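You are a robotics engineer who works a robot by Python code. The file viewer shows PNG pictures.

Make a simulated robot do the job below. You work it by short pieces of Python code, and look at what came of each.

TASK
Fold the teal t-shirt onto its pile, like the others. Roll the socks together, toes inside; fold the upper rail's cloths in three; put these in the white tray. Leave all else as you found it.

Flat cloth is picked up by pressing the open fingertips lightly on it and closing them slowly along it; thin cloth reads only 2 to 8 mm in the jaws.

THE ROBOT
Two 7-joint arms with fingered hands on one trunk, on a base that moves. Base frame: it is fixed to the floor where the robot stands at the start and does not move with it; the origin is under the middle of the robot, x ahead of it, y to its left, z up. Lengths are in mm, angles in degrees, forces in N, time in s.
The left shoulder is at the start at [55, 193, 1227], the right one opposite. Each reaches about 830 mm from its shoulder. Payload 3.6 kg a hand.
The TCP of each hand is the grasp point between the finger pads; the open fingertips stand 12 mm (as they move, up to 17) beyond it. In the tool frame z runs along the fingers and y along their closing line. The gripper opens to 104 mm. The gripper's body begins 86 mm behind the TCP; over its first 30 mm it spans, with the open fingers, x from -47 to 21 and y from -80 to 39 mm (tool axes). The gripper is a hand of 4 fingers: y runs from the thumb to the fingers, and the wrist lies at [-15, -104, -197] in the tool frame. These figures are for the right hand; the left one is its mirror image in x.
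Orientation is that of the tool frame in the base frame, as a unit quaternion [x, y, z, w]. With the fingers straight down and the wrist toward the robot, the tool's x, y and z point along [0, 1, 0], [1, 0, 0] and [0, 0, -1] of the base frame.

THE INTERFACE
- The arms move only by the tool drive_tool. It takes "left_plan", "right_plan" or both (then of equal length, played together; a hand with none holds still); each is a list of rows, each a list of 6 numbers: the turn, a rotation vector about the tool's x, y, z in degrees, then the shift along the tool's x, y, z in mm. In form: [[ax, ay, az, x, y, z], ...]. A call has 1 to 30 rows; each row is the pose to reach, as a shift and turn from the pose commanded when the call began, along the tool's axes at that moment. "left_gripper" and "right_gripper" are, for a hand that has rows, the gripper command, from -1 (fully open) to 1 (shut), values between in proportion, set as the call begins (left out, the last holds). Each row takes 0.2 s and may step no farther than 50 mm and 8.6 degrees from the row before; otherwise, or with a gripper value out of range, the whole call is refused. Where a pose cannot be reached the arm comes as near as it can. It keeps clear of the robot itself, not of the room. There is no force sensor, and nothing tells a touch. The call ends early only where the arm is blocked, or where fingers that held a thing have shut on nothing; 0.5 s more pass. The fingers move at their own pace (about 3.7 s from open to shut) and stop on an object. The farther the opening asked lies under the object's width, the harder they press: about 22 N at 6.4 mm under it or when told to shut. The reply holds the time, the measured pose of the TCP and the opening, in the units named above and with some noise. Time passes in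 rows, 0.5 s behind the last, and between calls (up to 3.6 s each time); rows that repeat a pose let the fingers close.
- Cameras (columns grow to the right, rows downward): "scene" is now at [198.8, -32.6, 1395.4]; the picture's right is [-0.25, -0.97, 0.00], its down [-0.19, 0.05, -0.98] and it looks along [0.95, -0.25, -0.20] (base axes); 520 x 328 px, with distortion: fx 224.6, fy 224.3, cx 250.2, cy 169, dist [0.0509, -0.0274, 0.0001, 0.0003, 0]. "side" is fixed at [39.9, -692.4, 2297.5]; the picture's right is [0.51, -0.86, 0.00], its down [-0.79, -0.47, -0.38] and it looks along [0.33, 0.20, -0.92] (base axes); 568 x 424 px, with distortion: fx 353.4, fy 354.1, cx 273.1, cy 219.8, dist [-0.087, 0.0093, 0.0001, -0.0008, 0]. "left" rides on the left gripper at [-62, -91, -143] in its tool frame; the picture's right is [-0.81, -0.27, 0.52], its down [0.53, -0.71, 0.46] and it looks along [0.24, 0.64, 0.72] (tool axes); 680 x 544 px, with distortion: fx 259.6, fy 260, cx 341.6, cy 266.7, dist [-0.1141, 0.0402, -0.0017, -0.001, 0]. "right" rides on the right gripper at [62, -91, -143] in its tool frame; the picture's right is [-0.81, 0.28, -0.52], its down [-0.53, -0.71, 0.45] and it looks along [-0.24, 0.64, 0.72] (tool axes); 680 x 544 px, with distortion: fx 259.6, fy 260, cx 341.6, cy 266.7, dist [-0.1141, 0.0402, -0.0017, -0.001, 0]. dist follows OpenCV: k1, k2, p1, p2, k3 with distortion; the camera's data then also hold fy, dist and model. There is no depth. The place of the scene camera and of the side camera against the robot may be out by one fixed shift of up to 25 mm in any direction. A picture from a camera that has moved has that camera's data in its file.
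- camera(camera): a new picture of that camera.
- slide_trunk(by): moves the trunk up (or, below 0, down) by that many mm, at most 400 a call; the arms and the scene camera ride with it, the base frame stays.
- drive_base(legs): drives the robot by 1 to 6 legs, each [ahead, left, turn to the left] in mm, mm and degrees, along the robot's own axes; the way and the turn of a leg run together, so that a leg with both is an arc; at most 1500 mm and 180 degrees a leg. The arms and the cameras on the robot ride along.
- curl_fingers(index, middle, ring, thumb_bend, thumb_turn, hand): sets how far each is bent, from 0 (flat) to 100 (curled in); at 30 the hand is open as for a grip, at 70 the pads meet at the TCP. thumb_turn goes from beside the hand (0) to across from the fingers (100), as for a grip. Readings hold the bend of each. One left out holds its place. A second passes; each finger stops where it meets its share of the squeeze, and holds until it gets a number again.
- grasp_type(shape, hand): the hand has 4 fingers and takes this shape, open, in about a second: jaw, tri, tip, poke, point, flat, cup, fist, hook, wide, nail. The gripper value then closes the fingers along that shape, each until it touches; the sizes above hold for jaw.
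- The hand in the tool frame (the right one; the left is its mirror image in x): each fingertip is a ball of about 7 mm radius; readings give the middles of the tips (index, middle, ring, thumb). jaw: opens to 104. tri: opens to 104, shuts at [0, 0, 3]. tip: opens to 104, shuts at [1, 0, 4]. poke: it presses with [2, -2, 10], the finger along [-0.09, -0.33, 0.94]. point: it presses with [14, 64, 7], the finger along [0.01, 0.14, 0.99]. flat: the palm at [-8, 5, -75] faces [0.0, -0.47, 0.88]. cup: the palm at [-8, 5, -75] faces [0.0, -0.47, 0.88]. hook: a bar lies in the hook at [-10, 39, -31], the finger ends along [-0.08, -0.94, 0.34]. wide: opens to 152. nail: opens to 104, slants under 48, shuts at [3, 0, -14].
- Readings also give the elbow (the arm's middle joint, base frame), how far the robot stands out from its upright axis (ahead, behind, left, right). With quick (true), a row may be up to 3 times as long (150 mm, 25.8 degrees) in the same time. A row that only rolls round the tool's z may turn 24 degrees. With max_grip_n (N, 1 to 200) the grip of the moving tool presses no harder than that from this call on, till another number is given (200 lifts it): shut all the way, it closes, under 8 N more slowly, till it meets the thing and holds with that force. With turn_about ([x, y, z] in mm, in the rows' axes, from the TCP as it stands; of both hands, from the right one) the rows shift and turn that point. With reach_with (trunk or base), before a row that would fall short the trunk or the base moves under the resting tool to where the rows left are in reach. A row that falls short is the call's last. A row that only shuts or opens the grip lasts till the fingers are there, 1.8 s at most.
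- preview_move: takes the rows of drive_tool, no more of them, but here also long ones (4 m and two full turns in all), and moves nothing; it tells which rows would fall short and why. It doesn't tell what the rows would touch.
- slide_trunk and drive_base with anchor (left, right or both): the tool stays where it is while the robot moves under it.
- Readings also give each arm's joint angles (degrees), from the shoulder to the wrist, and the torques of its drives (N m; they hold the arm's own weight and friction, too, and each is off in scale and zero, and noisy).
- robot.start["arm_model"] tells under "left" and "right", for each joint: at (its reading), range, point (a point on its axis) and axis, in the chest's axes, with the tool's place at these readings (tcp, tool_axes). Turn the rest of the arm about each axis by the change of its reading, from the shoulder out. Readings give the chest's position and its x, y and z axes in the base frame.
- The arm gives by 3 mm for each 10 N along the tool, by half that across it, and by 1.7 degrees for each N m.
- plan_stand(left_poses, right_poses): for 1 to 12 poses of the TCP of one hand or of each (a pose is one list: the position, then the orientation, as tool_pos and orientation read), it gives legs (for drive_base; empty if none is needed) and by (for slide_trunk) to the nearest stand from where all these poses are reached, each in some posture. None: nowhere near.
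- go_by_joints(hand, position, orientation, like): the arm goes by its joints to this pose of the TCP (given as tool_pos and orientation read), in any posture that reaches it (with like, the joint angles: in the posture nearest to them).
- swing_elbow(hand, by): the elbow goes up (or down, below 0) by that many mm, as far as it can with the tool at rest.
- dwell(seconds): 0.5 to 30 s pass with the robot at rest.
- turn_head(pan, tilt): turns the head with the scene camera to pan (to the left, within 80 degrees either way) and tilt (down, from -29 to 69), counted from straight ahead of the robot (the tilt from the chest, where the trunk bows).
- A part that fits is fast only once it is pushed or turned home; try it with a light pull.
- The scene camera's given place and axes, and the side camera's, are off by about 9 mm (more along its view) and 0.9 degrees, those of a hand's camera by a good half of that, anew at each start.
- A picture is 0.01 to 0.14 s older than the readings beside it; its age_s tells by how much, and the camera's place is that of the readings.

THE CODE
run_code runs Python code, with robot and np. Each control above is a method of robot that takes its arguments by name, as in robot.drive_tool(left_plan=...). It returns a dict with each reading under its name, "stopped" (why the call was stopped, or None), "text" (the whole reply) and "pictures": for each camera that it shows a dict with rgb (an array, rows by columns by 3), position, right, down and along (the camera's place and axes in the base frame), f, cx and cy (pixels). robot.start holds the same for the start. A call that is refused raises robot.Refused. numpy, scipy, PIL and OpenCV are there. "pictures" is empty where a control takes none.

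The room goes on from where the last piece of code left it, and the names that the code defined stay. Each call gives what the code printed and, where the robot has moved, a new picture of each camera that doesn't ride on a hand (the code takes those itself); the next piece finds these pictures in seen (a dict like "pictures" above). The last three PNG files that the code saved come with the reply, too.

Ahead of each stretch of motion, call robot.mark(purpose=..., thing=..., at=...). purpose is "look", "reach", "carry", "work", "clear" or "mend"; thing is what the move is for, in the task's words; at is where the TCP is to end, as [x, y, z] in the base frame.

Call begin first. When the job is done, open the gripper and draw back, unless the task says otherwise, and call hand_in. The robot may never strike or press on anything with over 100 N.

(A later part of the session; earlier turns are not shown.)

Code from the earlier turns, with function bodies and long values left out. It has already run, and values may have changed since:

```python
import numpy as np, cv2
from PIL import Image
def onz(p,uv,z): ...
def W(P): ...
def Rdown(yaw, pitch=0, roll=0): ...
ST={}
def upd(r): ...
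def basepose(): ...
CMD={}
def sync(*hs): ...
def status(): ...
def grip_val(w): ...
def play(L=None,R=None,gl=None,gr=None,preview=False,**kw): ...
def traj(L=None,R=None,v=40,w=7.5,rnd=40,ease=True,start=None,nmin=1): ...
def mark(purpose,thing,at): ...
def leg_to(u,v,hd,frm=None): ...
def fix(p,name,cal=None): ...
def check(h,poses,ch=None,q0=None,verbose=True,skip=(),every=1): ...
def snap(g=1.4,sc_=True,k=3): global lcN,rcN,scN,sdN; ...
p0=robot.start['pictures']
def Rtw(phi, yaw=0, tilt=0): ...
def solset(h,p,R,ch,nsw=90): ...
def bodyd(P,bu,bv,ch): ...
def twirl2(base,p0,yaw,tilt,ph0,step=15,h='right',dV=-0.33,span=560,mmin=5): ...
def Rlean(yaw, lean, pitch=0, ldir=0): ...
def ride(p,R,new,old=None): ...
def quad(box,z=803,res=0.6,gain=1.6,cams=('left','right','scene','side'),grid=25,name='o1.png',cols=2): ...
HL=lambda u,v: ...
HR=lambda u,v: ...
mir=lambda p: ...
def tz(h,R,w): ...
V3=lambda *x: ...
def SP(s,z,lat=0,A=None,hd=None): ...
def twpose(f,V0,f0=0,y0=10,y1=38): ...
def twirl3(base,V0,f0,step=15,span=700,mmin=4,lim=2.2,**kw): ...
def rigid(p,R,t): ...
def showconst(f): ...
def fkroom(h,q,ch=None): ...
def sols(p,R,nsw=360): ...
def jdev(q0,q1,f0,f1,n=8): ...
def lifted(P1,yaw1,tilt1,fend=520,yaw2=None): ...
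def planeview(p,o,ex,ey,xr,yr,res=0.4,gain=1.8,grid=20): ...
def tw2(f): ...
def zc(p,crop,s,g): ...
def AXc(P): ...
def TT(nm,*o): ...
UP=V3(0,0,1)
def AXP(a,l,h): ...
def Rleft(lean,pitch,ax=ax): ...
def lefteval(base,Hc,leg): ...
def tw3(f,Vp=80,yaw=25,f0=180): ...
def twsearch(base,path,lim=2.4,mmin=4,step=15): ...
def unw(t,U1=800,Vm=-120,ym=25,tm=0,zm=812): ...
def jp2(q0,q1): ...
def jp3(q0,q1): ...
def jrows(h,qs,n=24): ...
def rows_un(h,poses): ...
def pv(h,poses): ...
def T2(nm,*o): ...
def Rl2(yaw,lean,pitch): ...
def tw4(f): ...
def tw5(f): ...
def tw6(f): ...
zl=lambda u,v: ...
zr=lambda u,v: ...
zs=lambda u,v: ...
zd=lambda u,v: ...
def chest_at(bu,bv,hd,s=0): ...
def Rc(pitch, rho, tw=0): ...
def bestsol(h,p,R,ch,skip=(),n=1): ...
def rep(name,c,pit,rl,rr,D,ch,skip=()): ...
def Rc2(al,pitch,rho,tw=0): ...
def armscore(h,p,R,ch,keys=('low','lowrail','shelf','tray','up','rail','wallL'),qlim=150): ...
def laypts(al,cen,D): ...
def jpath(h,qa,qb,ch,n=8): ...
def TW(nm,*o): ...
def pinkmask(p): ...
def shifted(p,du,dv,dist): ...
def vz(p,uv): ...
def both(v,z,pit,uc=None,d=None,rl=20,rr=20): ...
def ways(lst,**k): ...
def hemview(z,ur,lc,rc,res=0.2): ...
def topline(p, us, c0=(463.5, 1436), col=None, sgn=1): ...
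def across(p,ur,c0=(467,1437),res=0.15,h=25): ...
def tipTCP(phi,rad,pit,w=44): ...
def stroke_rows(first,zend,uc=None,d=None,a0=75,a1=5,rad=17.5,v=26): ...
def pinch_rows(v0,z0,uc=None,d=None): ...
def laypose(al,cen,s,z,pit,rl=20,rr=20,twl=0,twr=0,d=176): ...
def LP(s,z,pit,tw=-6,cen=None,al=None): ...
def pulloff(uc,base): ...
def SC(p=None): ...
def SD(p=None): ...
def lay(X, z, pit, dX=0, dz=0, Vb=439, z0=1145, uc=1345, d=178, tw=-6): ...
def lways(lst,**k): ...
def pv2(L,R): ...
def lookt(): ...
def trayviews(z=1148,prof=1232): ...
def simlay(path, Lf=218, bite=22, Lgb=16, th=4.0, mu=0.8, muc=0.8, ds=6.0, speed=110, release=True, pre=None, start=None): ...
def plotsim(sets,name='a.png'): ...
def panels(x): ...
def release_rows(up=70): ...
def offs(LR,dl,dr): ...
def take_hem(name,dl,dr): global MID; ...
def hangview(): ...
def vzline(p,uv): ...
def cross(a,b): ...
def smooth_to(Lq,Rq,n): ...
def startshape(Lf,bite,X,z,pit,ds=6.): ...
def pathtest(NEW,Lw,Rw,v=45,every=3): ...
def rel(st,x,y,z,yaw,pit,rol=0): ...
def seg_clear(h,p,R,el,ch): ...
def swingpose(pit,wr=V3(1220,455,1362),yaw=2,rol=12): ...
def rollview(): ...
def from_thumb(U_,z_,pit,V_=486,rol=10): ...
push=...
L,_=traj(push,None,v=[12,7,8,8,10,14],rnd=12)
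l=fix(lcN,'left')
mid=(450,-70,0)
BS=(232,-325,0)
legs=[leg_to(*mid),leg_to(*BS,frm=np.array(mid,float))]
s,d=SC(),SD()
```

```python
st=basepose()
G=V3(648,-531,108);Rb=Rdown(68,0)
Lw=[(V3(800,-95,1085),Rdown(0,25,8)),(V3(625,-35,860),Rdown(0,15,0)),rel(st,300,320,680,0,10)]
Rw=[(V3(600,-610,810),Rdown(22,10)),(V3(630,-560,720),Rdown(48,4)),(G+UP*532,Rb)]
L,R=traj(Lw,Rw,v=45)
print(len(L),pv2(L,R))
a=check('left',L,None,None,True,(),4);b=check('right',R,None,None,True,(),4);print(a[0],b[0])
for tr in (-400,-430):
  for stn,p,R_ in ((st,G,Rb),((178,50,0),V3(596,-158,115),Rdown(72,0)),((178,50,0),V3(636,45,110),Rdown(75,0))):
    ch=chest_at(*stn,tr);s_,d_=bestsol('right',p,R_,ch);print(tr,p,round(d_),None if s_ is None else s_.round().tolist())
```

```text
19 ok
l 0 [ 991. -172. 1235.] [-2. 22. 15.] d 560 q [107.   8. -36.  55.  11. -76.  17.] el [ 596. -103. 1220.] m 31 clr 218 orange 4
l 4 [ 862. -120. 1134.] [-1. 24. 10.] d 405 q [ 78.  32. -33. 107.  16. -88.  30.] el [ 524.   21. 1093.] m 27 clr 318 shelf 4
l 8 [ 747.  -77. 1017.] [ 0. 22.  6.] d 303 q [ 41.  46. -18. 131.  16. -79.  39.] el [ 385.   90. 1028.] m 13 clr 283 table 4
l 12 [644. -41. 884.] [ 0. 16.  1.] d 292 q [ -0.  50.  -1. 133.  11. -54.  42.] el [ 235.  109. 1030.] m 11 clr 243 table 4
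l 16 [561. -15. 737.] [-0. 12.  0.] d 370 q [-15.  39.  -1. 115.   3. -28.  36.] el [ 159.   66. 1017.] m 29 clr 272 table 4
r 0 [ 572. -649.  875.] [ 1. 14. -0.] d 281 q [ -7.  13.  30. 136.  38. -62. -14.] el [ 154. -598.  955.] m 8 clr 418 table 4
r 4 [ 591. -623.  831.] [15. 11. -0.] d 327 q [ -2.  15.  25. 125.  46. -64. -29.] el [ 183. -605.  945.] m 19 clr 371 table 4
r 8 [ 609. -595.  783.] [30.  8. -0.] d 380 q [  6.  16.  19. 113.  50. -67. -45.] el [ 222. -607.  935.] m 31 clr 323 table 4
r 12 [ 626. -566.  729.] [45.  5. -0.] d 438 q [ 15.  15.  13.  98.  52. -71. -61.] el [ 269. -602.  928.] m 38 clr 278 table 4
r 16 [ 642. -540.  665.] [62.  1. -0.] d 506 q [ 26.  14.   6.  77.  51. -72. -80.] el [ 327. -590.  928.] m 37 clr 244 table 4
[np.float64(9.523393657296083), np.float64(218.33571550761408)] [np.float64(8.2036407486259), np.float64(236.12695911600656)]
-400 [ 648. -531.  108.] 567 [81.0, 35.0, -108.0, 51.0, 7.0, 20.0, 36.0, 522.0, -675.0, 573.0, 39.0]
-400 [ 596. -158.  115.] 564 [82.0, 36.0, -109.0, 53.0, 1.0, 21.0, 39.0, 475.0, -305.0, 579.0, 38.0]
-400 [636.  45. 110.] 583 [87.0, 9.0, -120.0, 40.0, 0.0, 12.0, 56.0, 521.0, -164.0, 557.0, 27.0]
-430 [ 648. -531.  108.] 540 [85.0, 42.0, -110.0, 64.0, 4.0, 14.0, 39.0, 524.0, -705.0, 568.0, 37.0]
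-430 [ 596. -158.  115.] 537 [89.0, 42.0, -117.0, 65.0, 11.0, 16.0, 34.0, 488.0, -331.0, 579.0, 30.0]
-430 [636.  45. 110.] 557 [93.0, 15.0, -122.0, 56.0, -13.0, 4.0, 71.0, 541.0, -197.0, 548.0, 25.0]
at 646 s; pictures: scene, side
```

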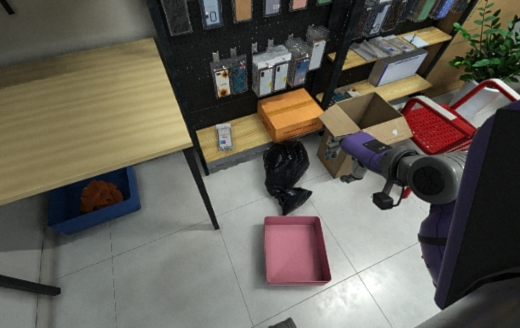

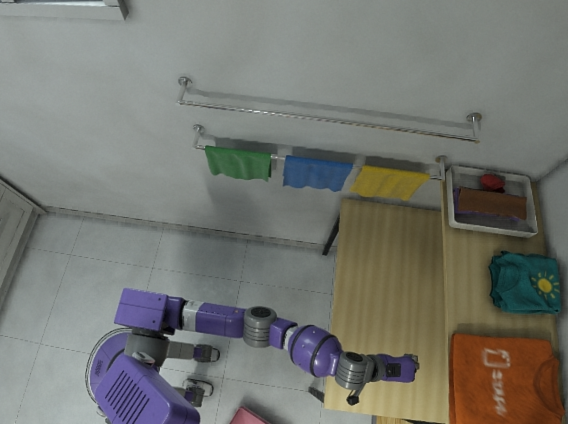

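```python
Lw=[(V3(800,-95,1085),Rdown(0,25,8)),(V3(660,-55,850),Rdown(0,15,0)),rel(st,360,280,560,0,5)]
L,R=traj(Lw,Rw,v=45)
print(len(L),pv2(L,R));assert pv2(L,R)=='ok'
mark('reach','pink floor bin',G)
r=upd(robot.grasp_type(shape='jaw',hand='right'))
r=play(L,R,gl=grip_val(50),gr=grip_val(50))
status()
r=upd(robot.slide_trunk(by=-400));sync('left');sync('right')
status()
snap(k=3,sc_=False)
s,r_=SC(),fix(rcN,'right')
Image.fromarray(np.hstack([planeview(c,V3(0,0,131),V3(1,0,0),V3(0,1,0),(450,850),(-700,-400),0.5,g,20) for c,g in((s,1.3),(r_,1.3))])).save('a.png')
```

```text
20 ok
t 652.1 stopped: None base [ 229.6 -323.4   -0.4] chest [ 264.2 -321.  1235.4] pitch 22.4 trunk [-457.0, 80.0] out [480.0, 260.0, 400.0, 400.0]
  left [592.1 -46.4 559.5] [-0.4  5.3  0. ] w 49.0 elbow [256.   -7.4 940. ] q [11.2, 24.4, -18.0, 69.9, -4.2, -12.7, 34.1] cmd-meas [-0.6  0.4  0.5]
  right [ 648.3 -530.6  640.5] [67.8 -0.  -0.2] w 50.0 elbow [ 355.  -636.3  949. ] q [31.7, 24.5, -15.6, 67.5, 65.7, -60.5, -80.2] cmd-meas [-0.3 -0.4 -0.5]
t 657.5 stopped: None base [ 229.6 -323.4   -0.4] chest [ 366.7 -321.8  830.5] pitch 47.0 trunk [-57.0, 480.0] out [480.0, 300.0, 380.0, 430.0]
  left [591.9 -45.9 160.1] [-0.5  5.  -0. ] w 49.0 elbow [261.9 -21.8 547. ] q [17.1, 20.6, -6.2, 83.4, 1.9, -10.3, 19.6] cmd-meas [0. 0. 0.]
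  right [ 648.  -531.3  241.1] [67.9 -0.2  0. ] w 50.0 elbow [ 362.2 -683.7  553. ] q [37.4, 34.4, -16.7, 90.4, 67.5, -53.9, -71.1] cmd-meas [0. 0. 0.]
at 658 s; pictures: scene, side, h.png, a.png
```

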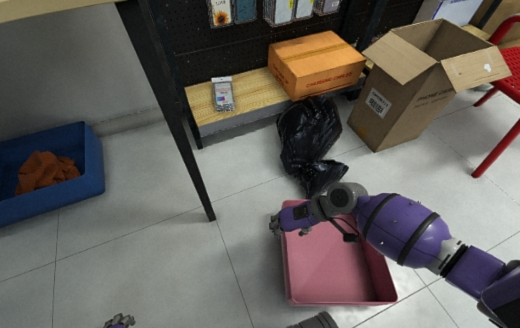

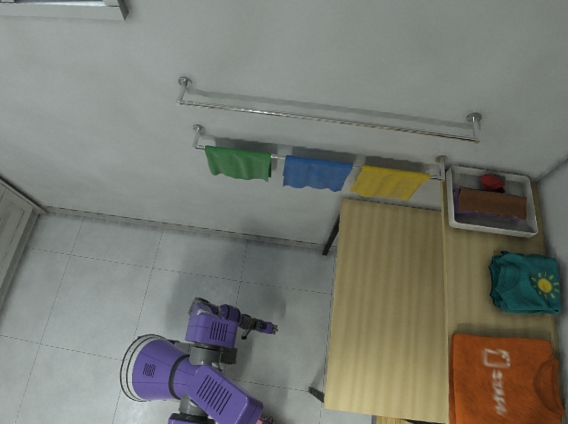

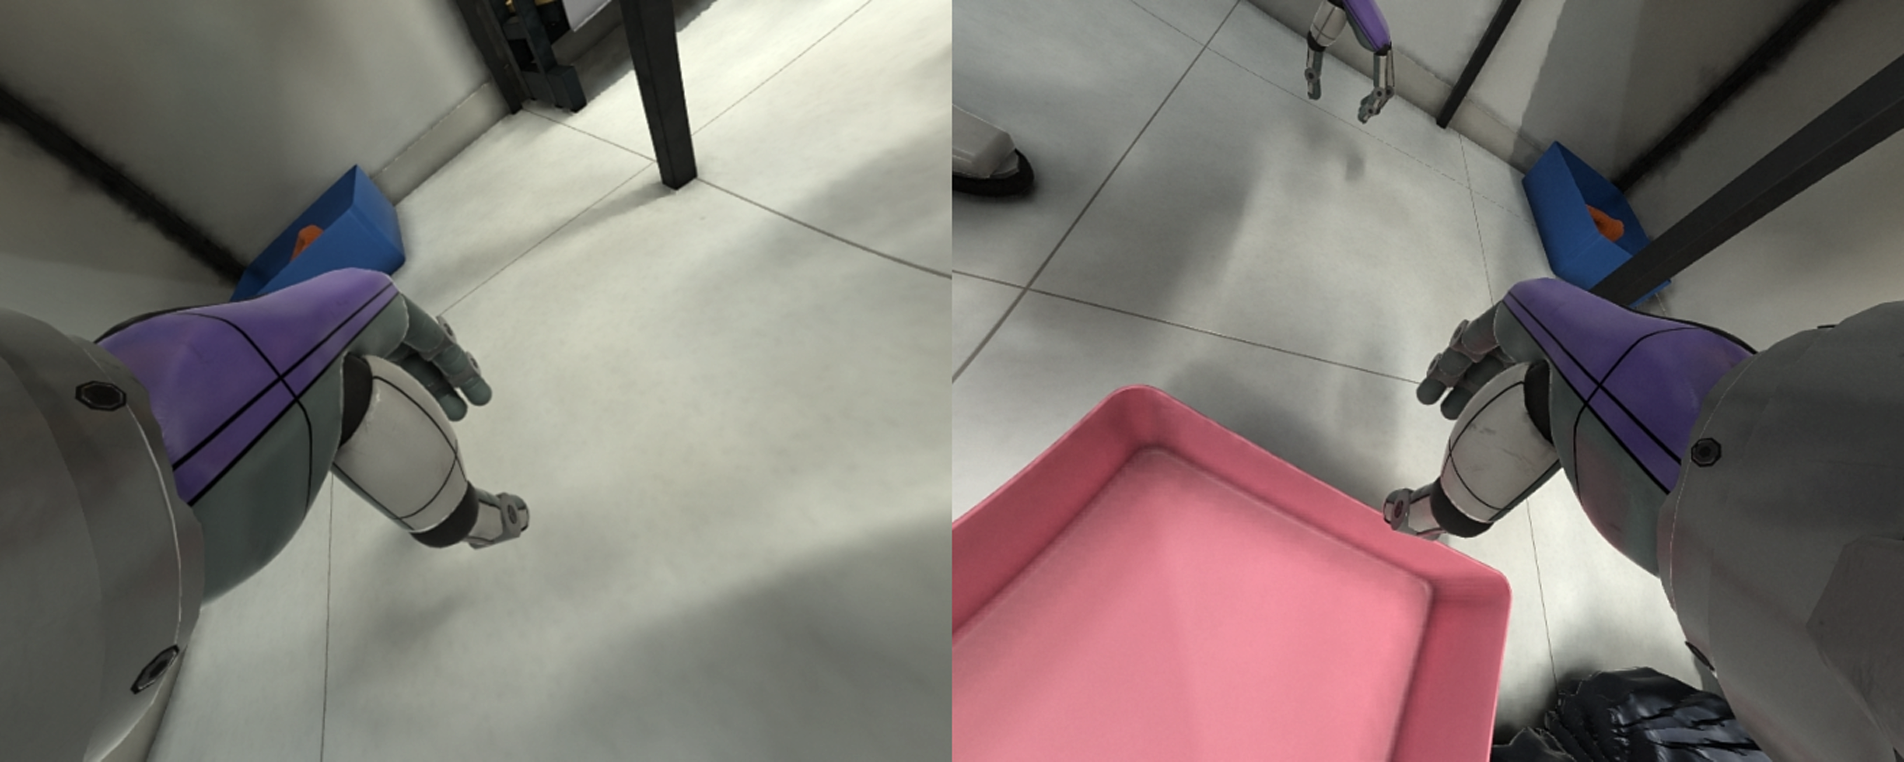

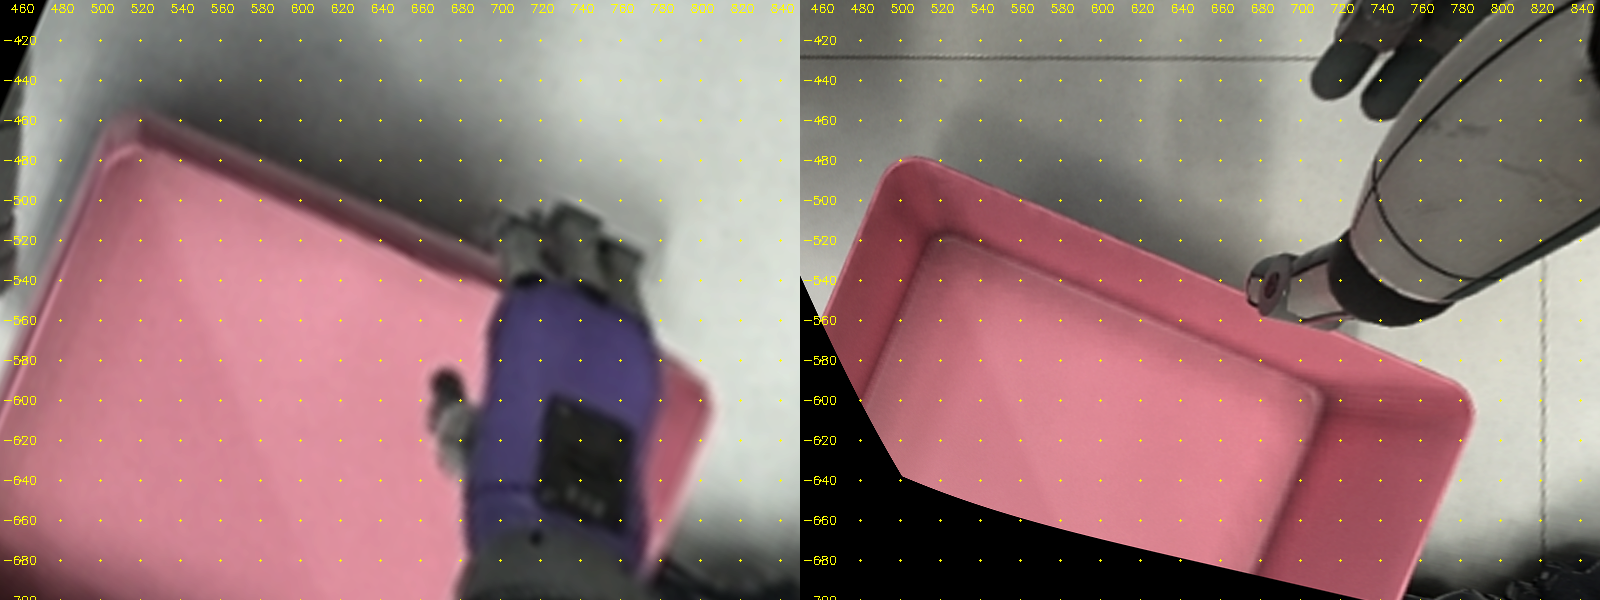

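```python
G=V3(642,-534,108)
_,R=traj(None,[(G+UP*60,Rb),(G,Rb)],v=[28,16])
print(len(R),pv('right',R));assert pv('right',R)=='ok'
mark('reach','pink floor bin',G)
r=play(None,R)
r=play(None,[(G,Rb)],gr=1,max_grip_n=25)
status();print(ST['right_fingertips'])
snap(k=2,sc_=False)
```

```text
8 ok
t 662.1 stopped: None base [ 229.6 -323.4   -0.4] chest [ 366.8 -321.8  830.5] pitch 47.0 trunk [-57.0, 480.0] out [470.0, 300.0, 380.0, 390.0]
  left [592.  -46.1 159.6] [-0.4  5.  -0.1] w 49.0 elbow [261.9 -21.8 547. ] q [17.1, 20.6, -6.3, 83.2, 1.9, -10.2, 19.7] cmd-meas [-0.   0.2  0.5]
  right [ 642.8 -533.2  106.6] [67.9  0.4 -0.1] w 0.0 elbow [ 429.  -609.8  522. ] q [51.4, 19.4, -17.3, 44.0, 80.7, -46.5, -109.7] cmd-meas [-0.8 -0.8  1.4]
[[5.6, 2.0, 3.2], [-10.8, 2.5, 2.7], [-29.3, 2.1, 1.4], [-0.8, -10.0, 2.6]]
at 662 s; pictures: scene, side, h.png
```

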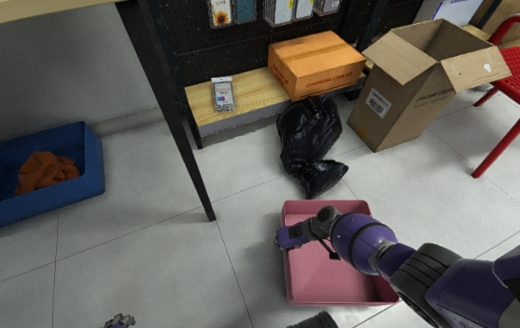

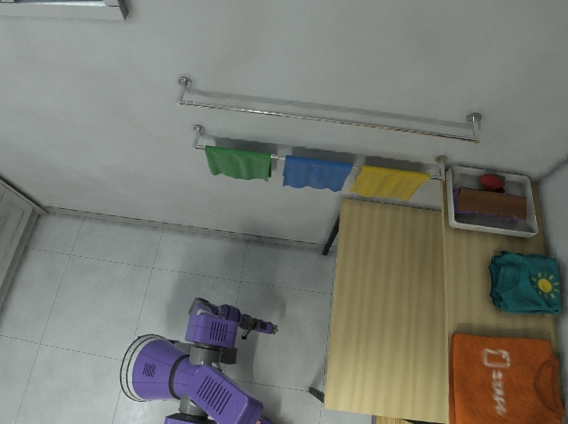

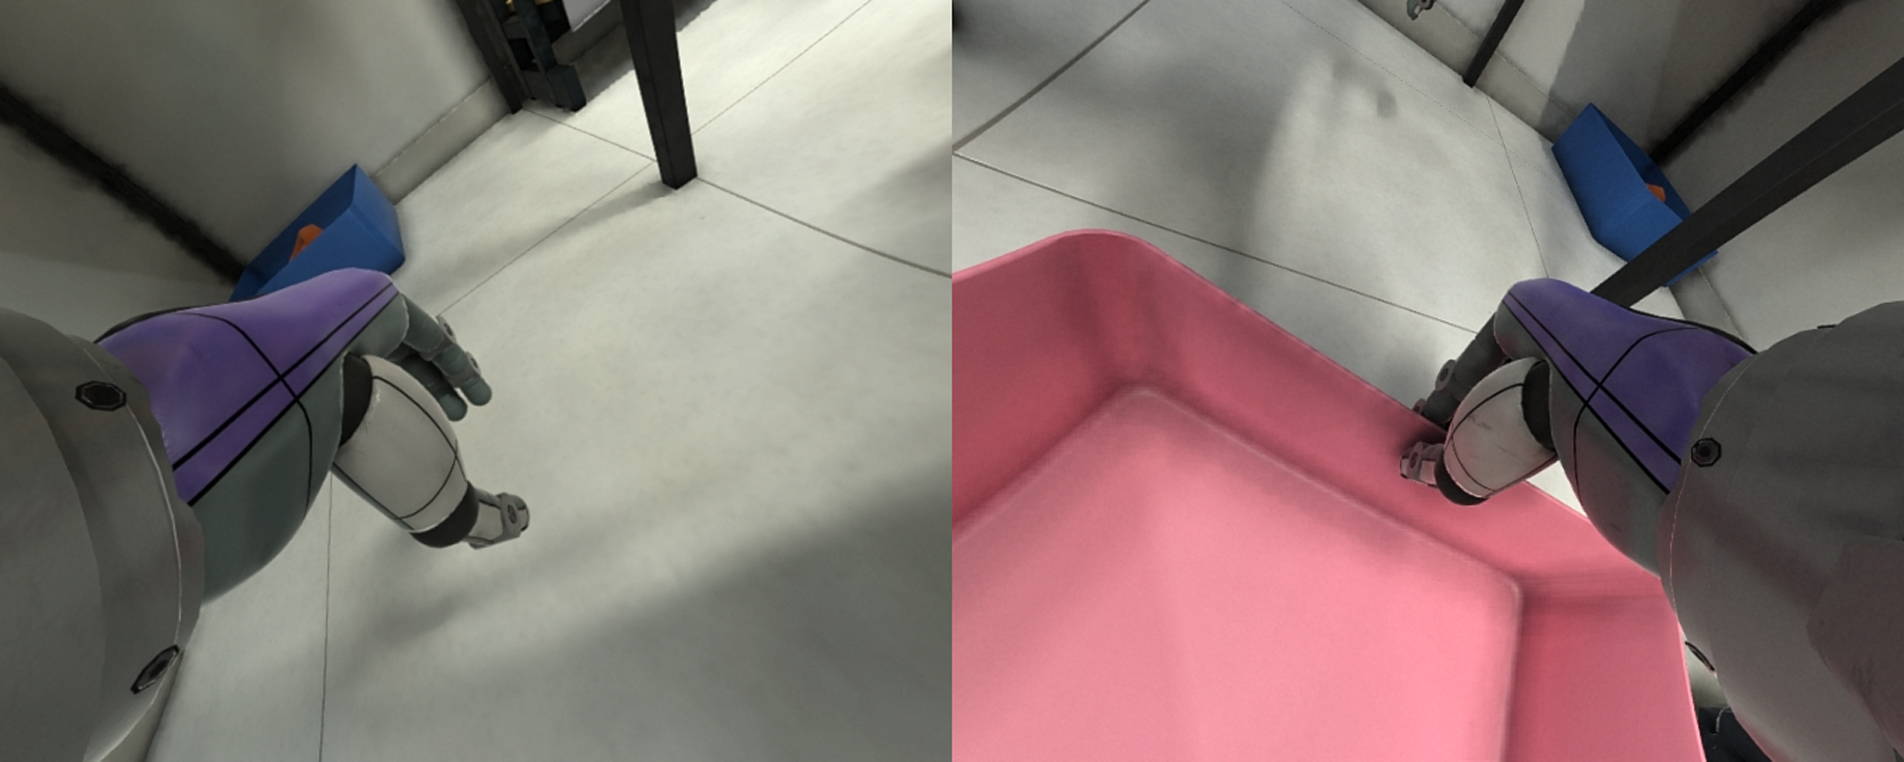

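```python
BS2=(182,50,0)
mark('carry','pink floor bin',V3(636,45,110))
r=play(None,[(G+V3(0,2,3),Rb),(G+V3(0,6,7),Rb)])
r=upd(robot.drive_base(legs=[leg_to(*BS2)]));sync('left');sync('right')
status();print(ST['right_fingertips'])
snap(k=3,sc_=False)
def binview(name='a.png'):
    s,d=SC(),SD();ims=[]
    for c in (fix(p0['side'],'side') if 0 else None,):pass
    for c in (d,s):
        im=planeview(c,V3(0,0,131),V3(1,0,0),V3(0,1,0),(300,900),(-550,150),1,1.3,50).copy()
        pts=np.array([(483,84),(409,-205),(713,-284),(790,6)],float)
        cv2.polylines(im,[np.c_[pts[:,0]-300,150-pts[:,1]].round().astype(np.int32)],True,(0,255,0),1,cv2.LINE_AA);ims.append(im)
    Image.fromarray(np.hstack(ims)).save(name)
binview()
```

```text
t 666.9 stopped: None base [176.3  55.9   0.5] chest [318.3  56.4 830.5] pitch 47.0 trunk [-57.0, 479.0] out [470.0, 300.0, 380.0, 390.0]
  left [539.7 335.2 159.5] [ 0.4  5.  -0.1] w 49.0 elbow [209.1 354.8 547. ] q [17.1, 20.6, -6.3, 83.2, 1.9, -10.2, 19.7] cmd-meas [0. 0. 0.]
  right [ 596.9 -145.4  114.2] [68.8  0.4  0.1] w 0.0 elbow [ 374.4 -234.7  522. ] q [49.6, 20.2, -18.1, 48.9, 78.9, -46.3, -105.4] cmd-meas [0. 0. 0.]
[[7.1, 2.2, 3.2], [-10.9, 3.0, 2.8], [-27.4, 0.9, -0.7], [0.9, -10.0, 2.8]]
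at 667 s; pictures: scene, side, h.png, a.png
```

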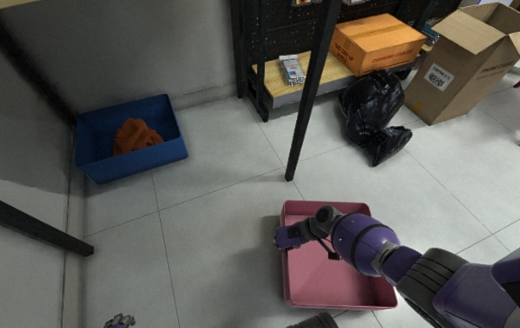

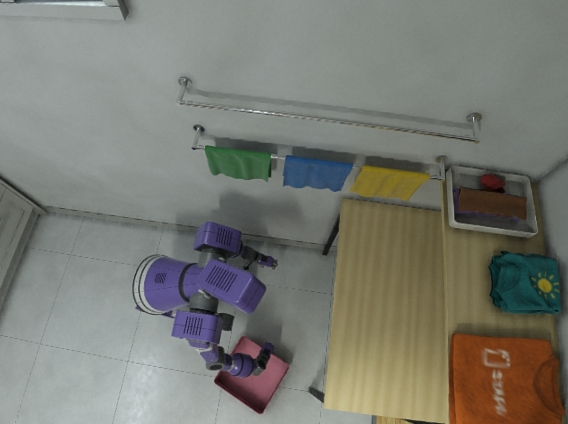

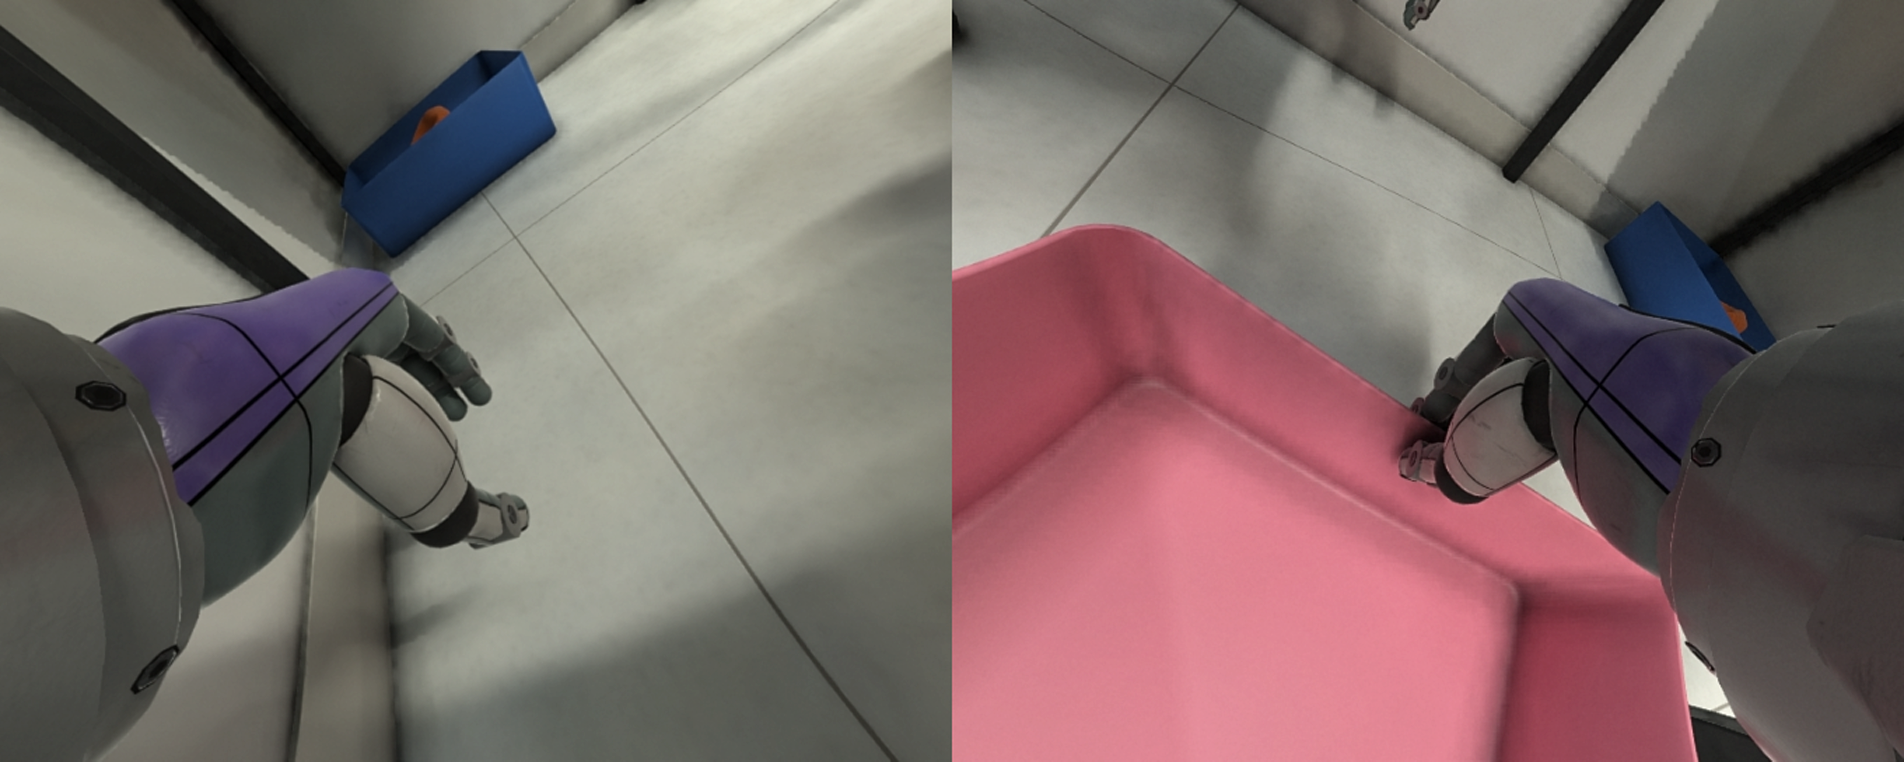

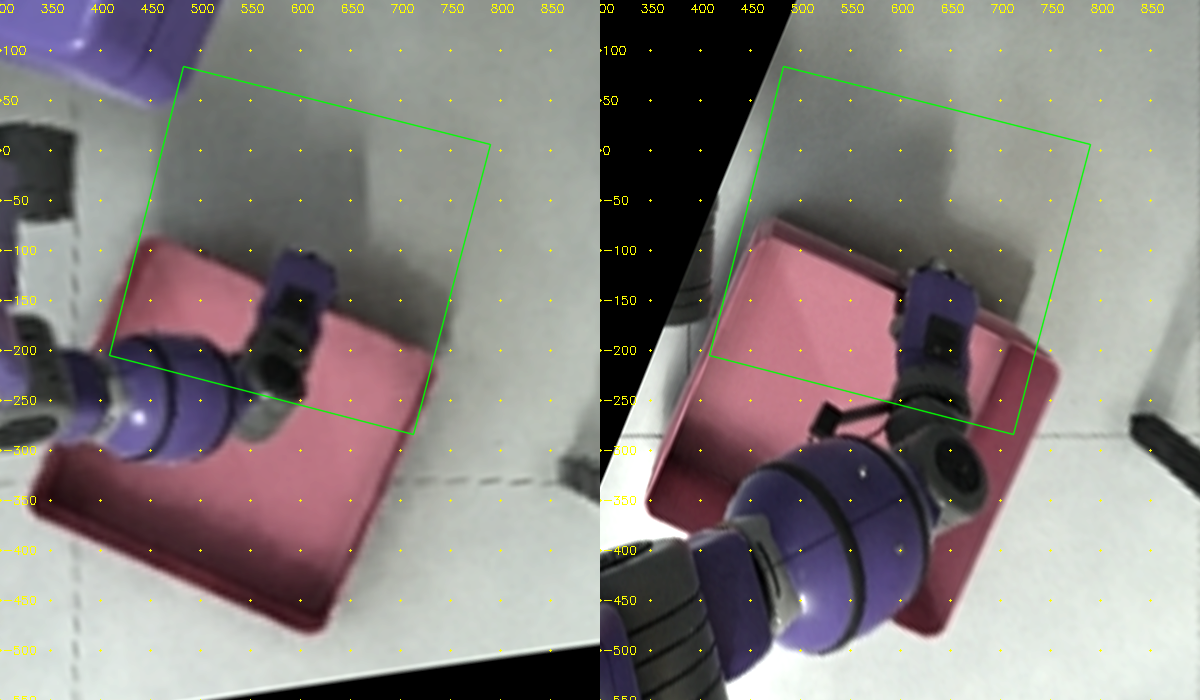

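```python
d=SD();d0=dict(d);d0['rgb']=p0['side']['rgb']
im=planeview(d0,V3(0,0,131),V3(1,0,0),V3(0,1,0),(300,900),(-550,150),1,1.3,50).copy()
pts=np.array([(483,84),(409,-205),(713,-284),(790,6)],float)
cv2.polylines(im,[np.c_[pts[:,0]-300,150-pts[:,1]].round().astype(np.int32)],True,(0,255,0),1,cv2.LINE_AA)
Image.fromarray(np.hstack([im,cv2.resize(p0['side']['rgb'],(938,700))])).save('b.png')
Rf=Rdown(77,0)
_,R=traj(None,[(V3(638,42,113),Rf),(V3(639,45,107),Rf)],v=[20,6],rnd=5)
print(len(R),pv('right',R));print(check('right',R,None,None,True,(),2)[0])
```

```text
12 ok
r 0 [ 599. -136.  114.] [69.  0.  0.] d 570 q [  50.   20.  -19.   49.   78.  -46. -104.] el [ 376. -231.  521.] m 43 clr 467 table 7
r 2 [607. -98. 114.] [71.  0.  0.] d 569 q [  51.   15.  -19.   50.   72.  -46. -101.] el [ 383. -210.  515.] m 38 clr 463 table 7
r 4 [616. -60. 114.] [73.  0.  0.] d 571 q [ 53.  11. -19.  48.  66. -45. -99.] el [ 392. -187.  512.] m 34 clr 456 table 7
r 6 [624. -22. 113.] [74.  0.  0.] d 576 q [ 55.   6. -19.  45.  61. -45. -98.] el [ 405. -162.  512.] m 29 clr 448 table 7
r 8 [632.  16. 113.] [76.  0.  0.] d 584 q [ 58.   2. -18.  40.  57. -44. -98.] el [ 422. -135.  515.] m 25 clr 436 table 7
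r 10 [639.  44. 110.] [77. -0.  0.] d 594 q [  63.   -3.  -17.   31.   56.  -41. -101.] el [ 445. -111.  524.] m 20 clr 422 table 7
[np.float64(19.60283643672571), np.float64(418.720356203843)]
at 667 s; pictures: scene, side, b.png
```

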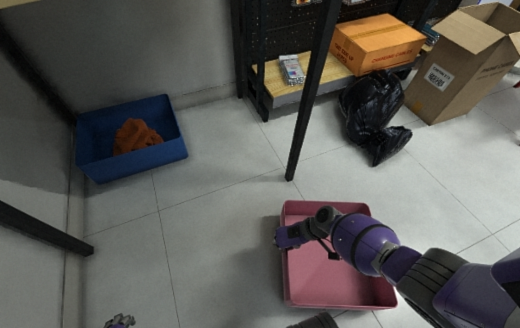

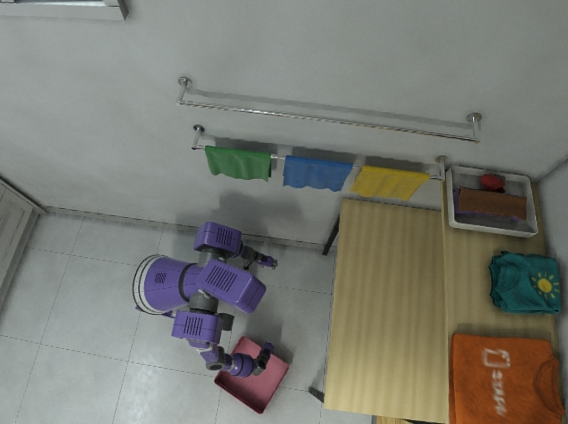

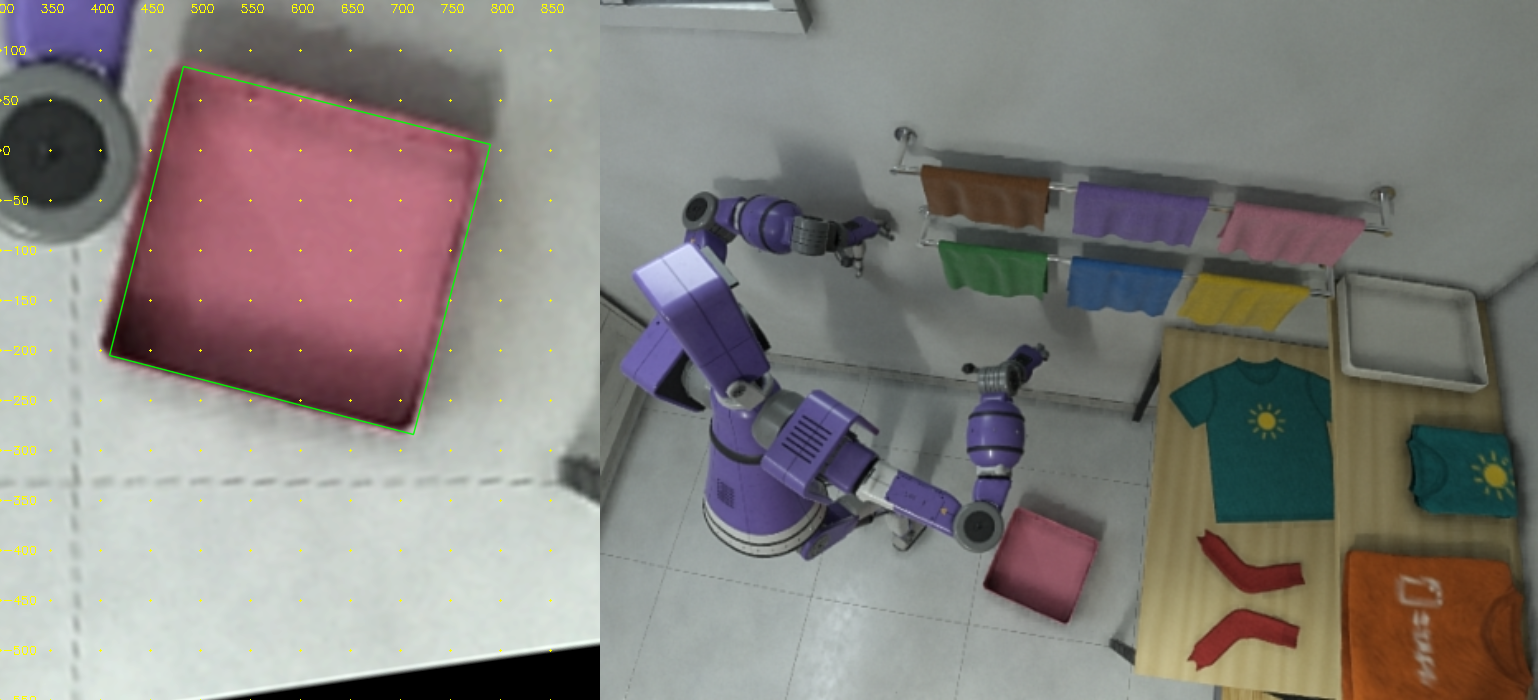

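```python
_,R=traj(None,[(V3(632,44,113),Rf),(V3(633,47,107),Rf)],v=[20,6],rnd=5)
assert pv('right',R)=='ok'
mark('carry','pink floor bin',R[-1][0])
r=play(None,R)
status()
snap(k=3,sc_=False)
d=SD();d0=dict(d);d0['rgb']=p0['side']['rgb']
ims=[]
for c in (d0,d):
    im=planeview(c,V3(0,0,131),V3(1,0,0),V3(0,1,0),(350,850),(-350,150),0.6,1.3,50).copy()
    cv2.polylines(im,[(np.c_[pts[:,0]-7-350,150-pts[:,1]]/0.6).round().astype(np.int32)],True,(0,255,0),1,cv2.LINE_AA);ims.append(im)
Image.fromarray(np.hstack(ims)).save('b.png')
```

```text
t 670.2 stopped: None base [176.3  56.    0.5] chest [318.2  56.7 830.6] pitch 47.0 trunk [-57.0, 479.0] out [500.0, 300.0, 380.0, 260.0]
  left [539.6 335.3 159.5] [0.4 5.  0. ] w 49.0 elbow [209.5 355.7 547. ] q [17.1, 20.6, -6.3, 83.2, 1.9, -10.2, 19.7] cmd-meas [ 0.1 -0.1  0. ]
  right [632.6  46.8 106.7] [77.1  0.1 -0.1] w 0.0 elbow [ 445.5 -119.2  524. ] q [63.3, -0.4, -27.9, 31.1, 65.6, -37.6, -99.6] cmd-meas [0.4 0.2 0.3]
at 670 s; pictures: scene, side, h.png, b.png
```

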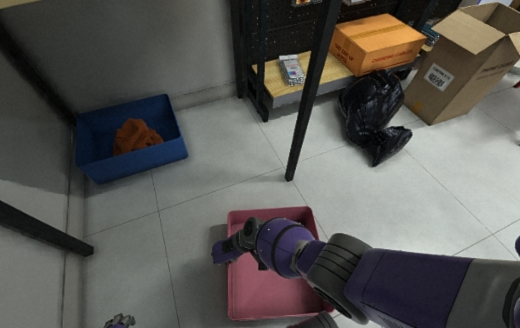

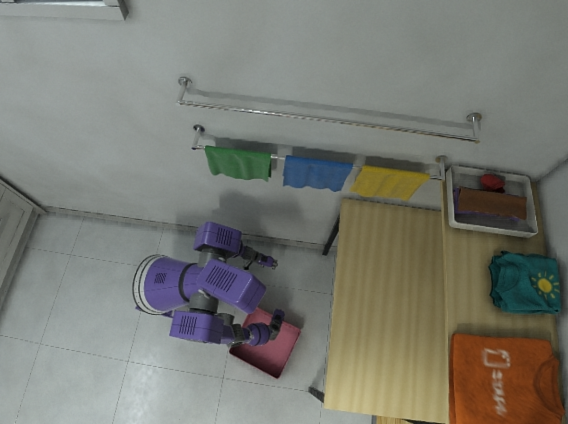

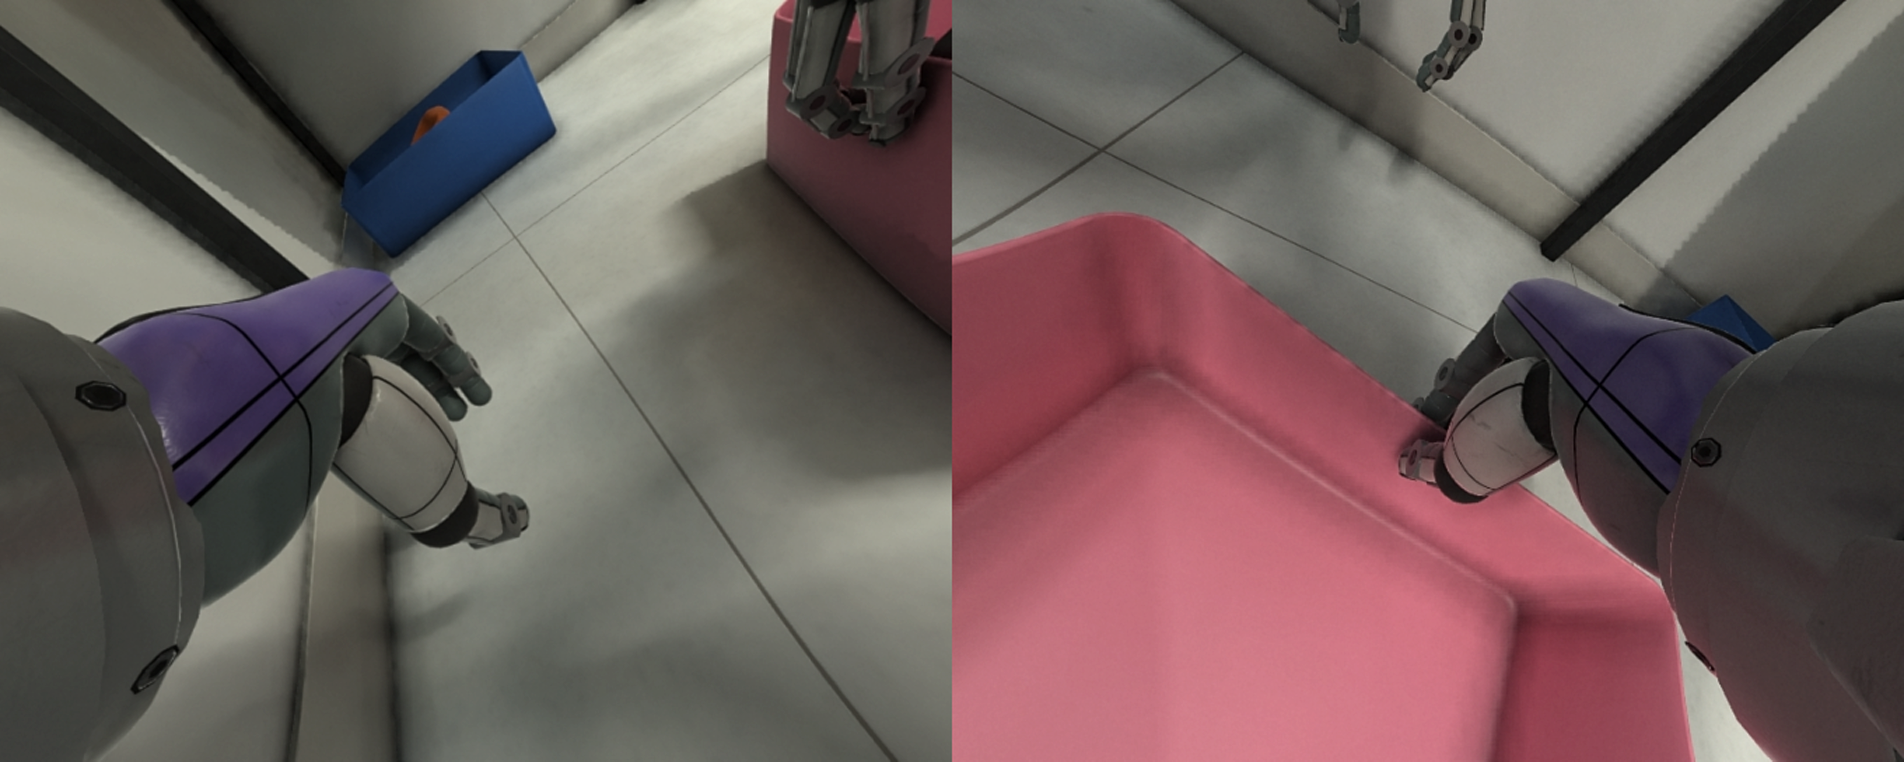

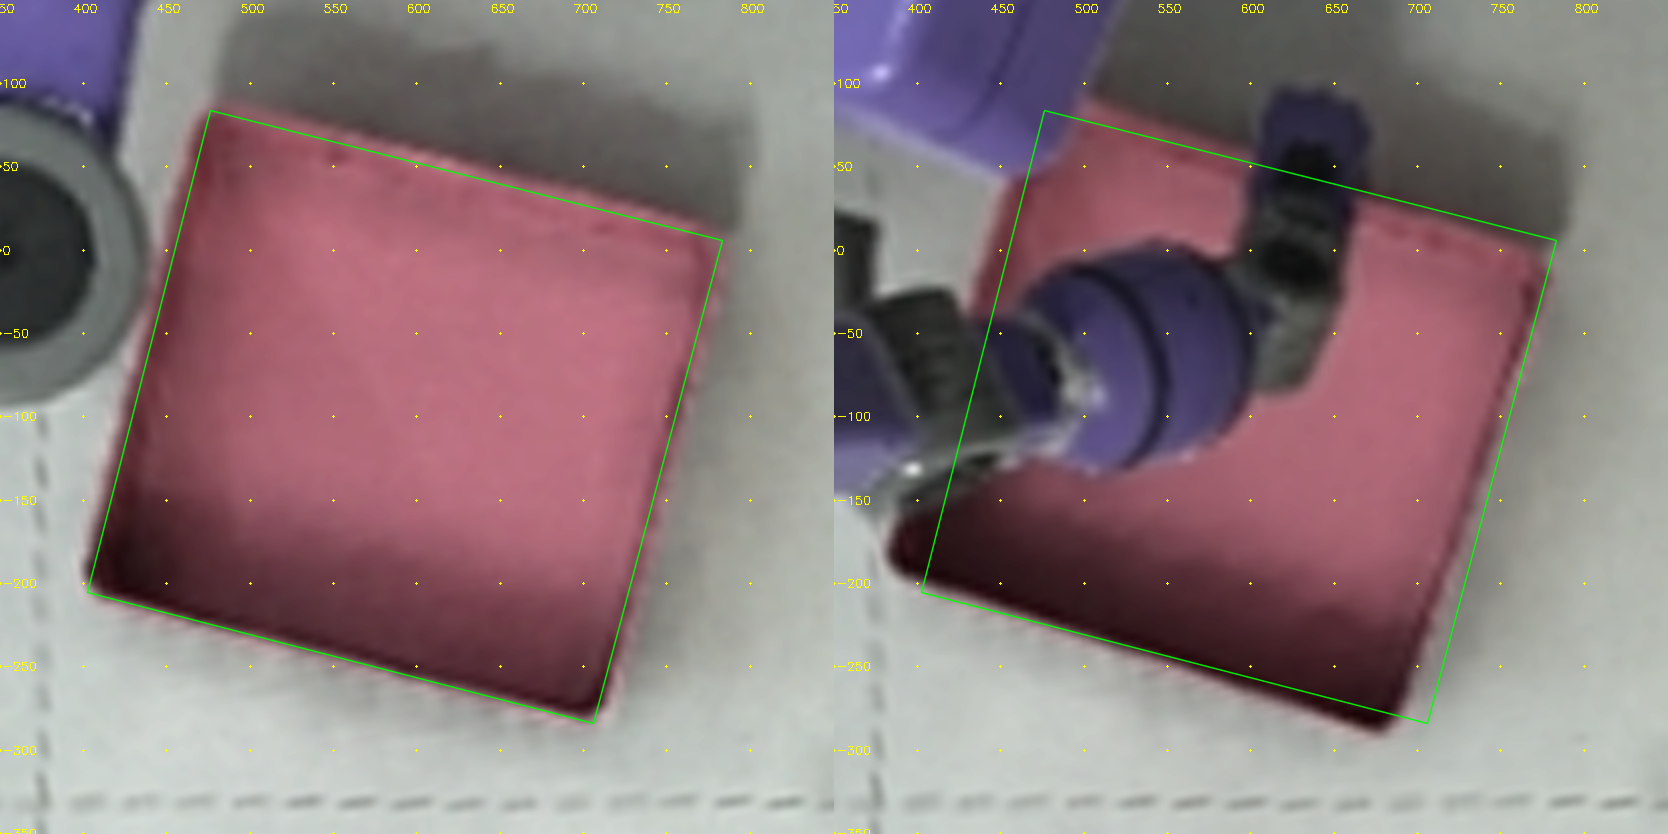

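```python
p,R0=CMD['right']
_,Rr=traj(None,[(p+UP*55,R0),(V3(560,-120,230),Rdown(45,5))],v=[14,35],rnd=25)
Rr=[(p,R0)]*3+Rr
print(len(Rr),pv('right',Rr));assert pv('right',Rr)=='ok'
mark('clear','pink floor bin',Rr[-1][0])
r=play(None,Rr,gr=grip_val(70))
r=upd(robot.slide_trunk(by=400));sync('left');sync('right')
mark('look','shelf and tray',CMD['right'][0])
r=upd(robot.turn_head(pan=8,tilt=18))
status()
snap(k=5,sc_=True)
d=SD();d0=dict(d);d0['rgb']=p0['side']['rgb']
Image.fromarray(np.vstack([zc(p0['side'],(170,60,568,424),3,1.4),zc(sdN,(170,60,568,424),3,1.4)]).reshape(2,-1,1194,3).transpose(1,0,2,3).reshape(-1,2388,3)).save('b.png')
```

```text
14 ok
t 682.3 stopped: None base [176.3  56.    0.5] chest [ 215.4   56.  1235.9] pitch 22.3 trunk [-457.0, 79.0] out [450.0, 260.0, 370.0, 440.0]
  left [539.2 335.1 559.5] [ 0.4  5.1 -0.1] w 49.0 elbow [197.6 353.1 935. ] q [10.1, 20.6, -11.7, 69.8, 9.3, -13.1, 14.5] cmd-meas [-0.7 -0.  -0.7]
  right [ 559.5 -119.3  629.2] [44.9  5.1 -0.1] w 69.5 elbow [ 253.9 -307.8  967. ] q [21.0, 36.3, -34.2, 83.1, 62.5, -26.3, -42.5] cmd-meas [-0.6  0.3 -0.6]
at 682 s; pictures: scene, side, h.png, scene.png
```

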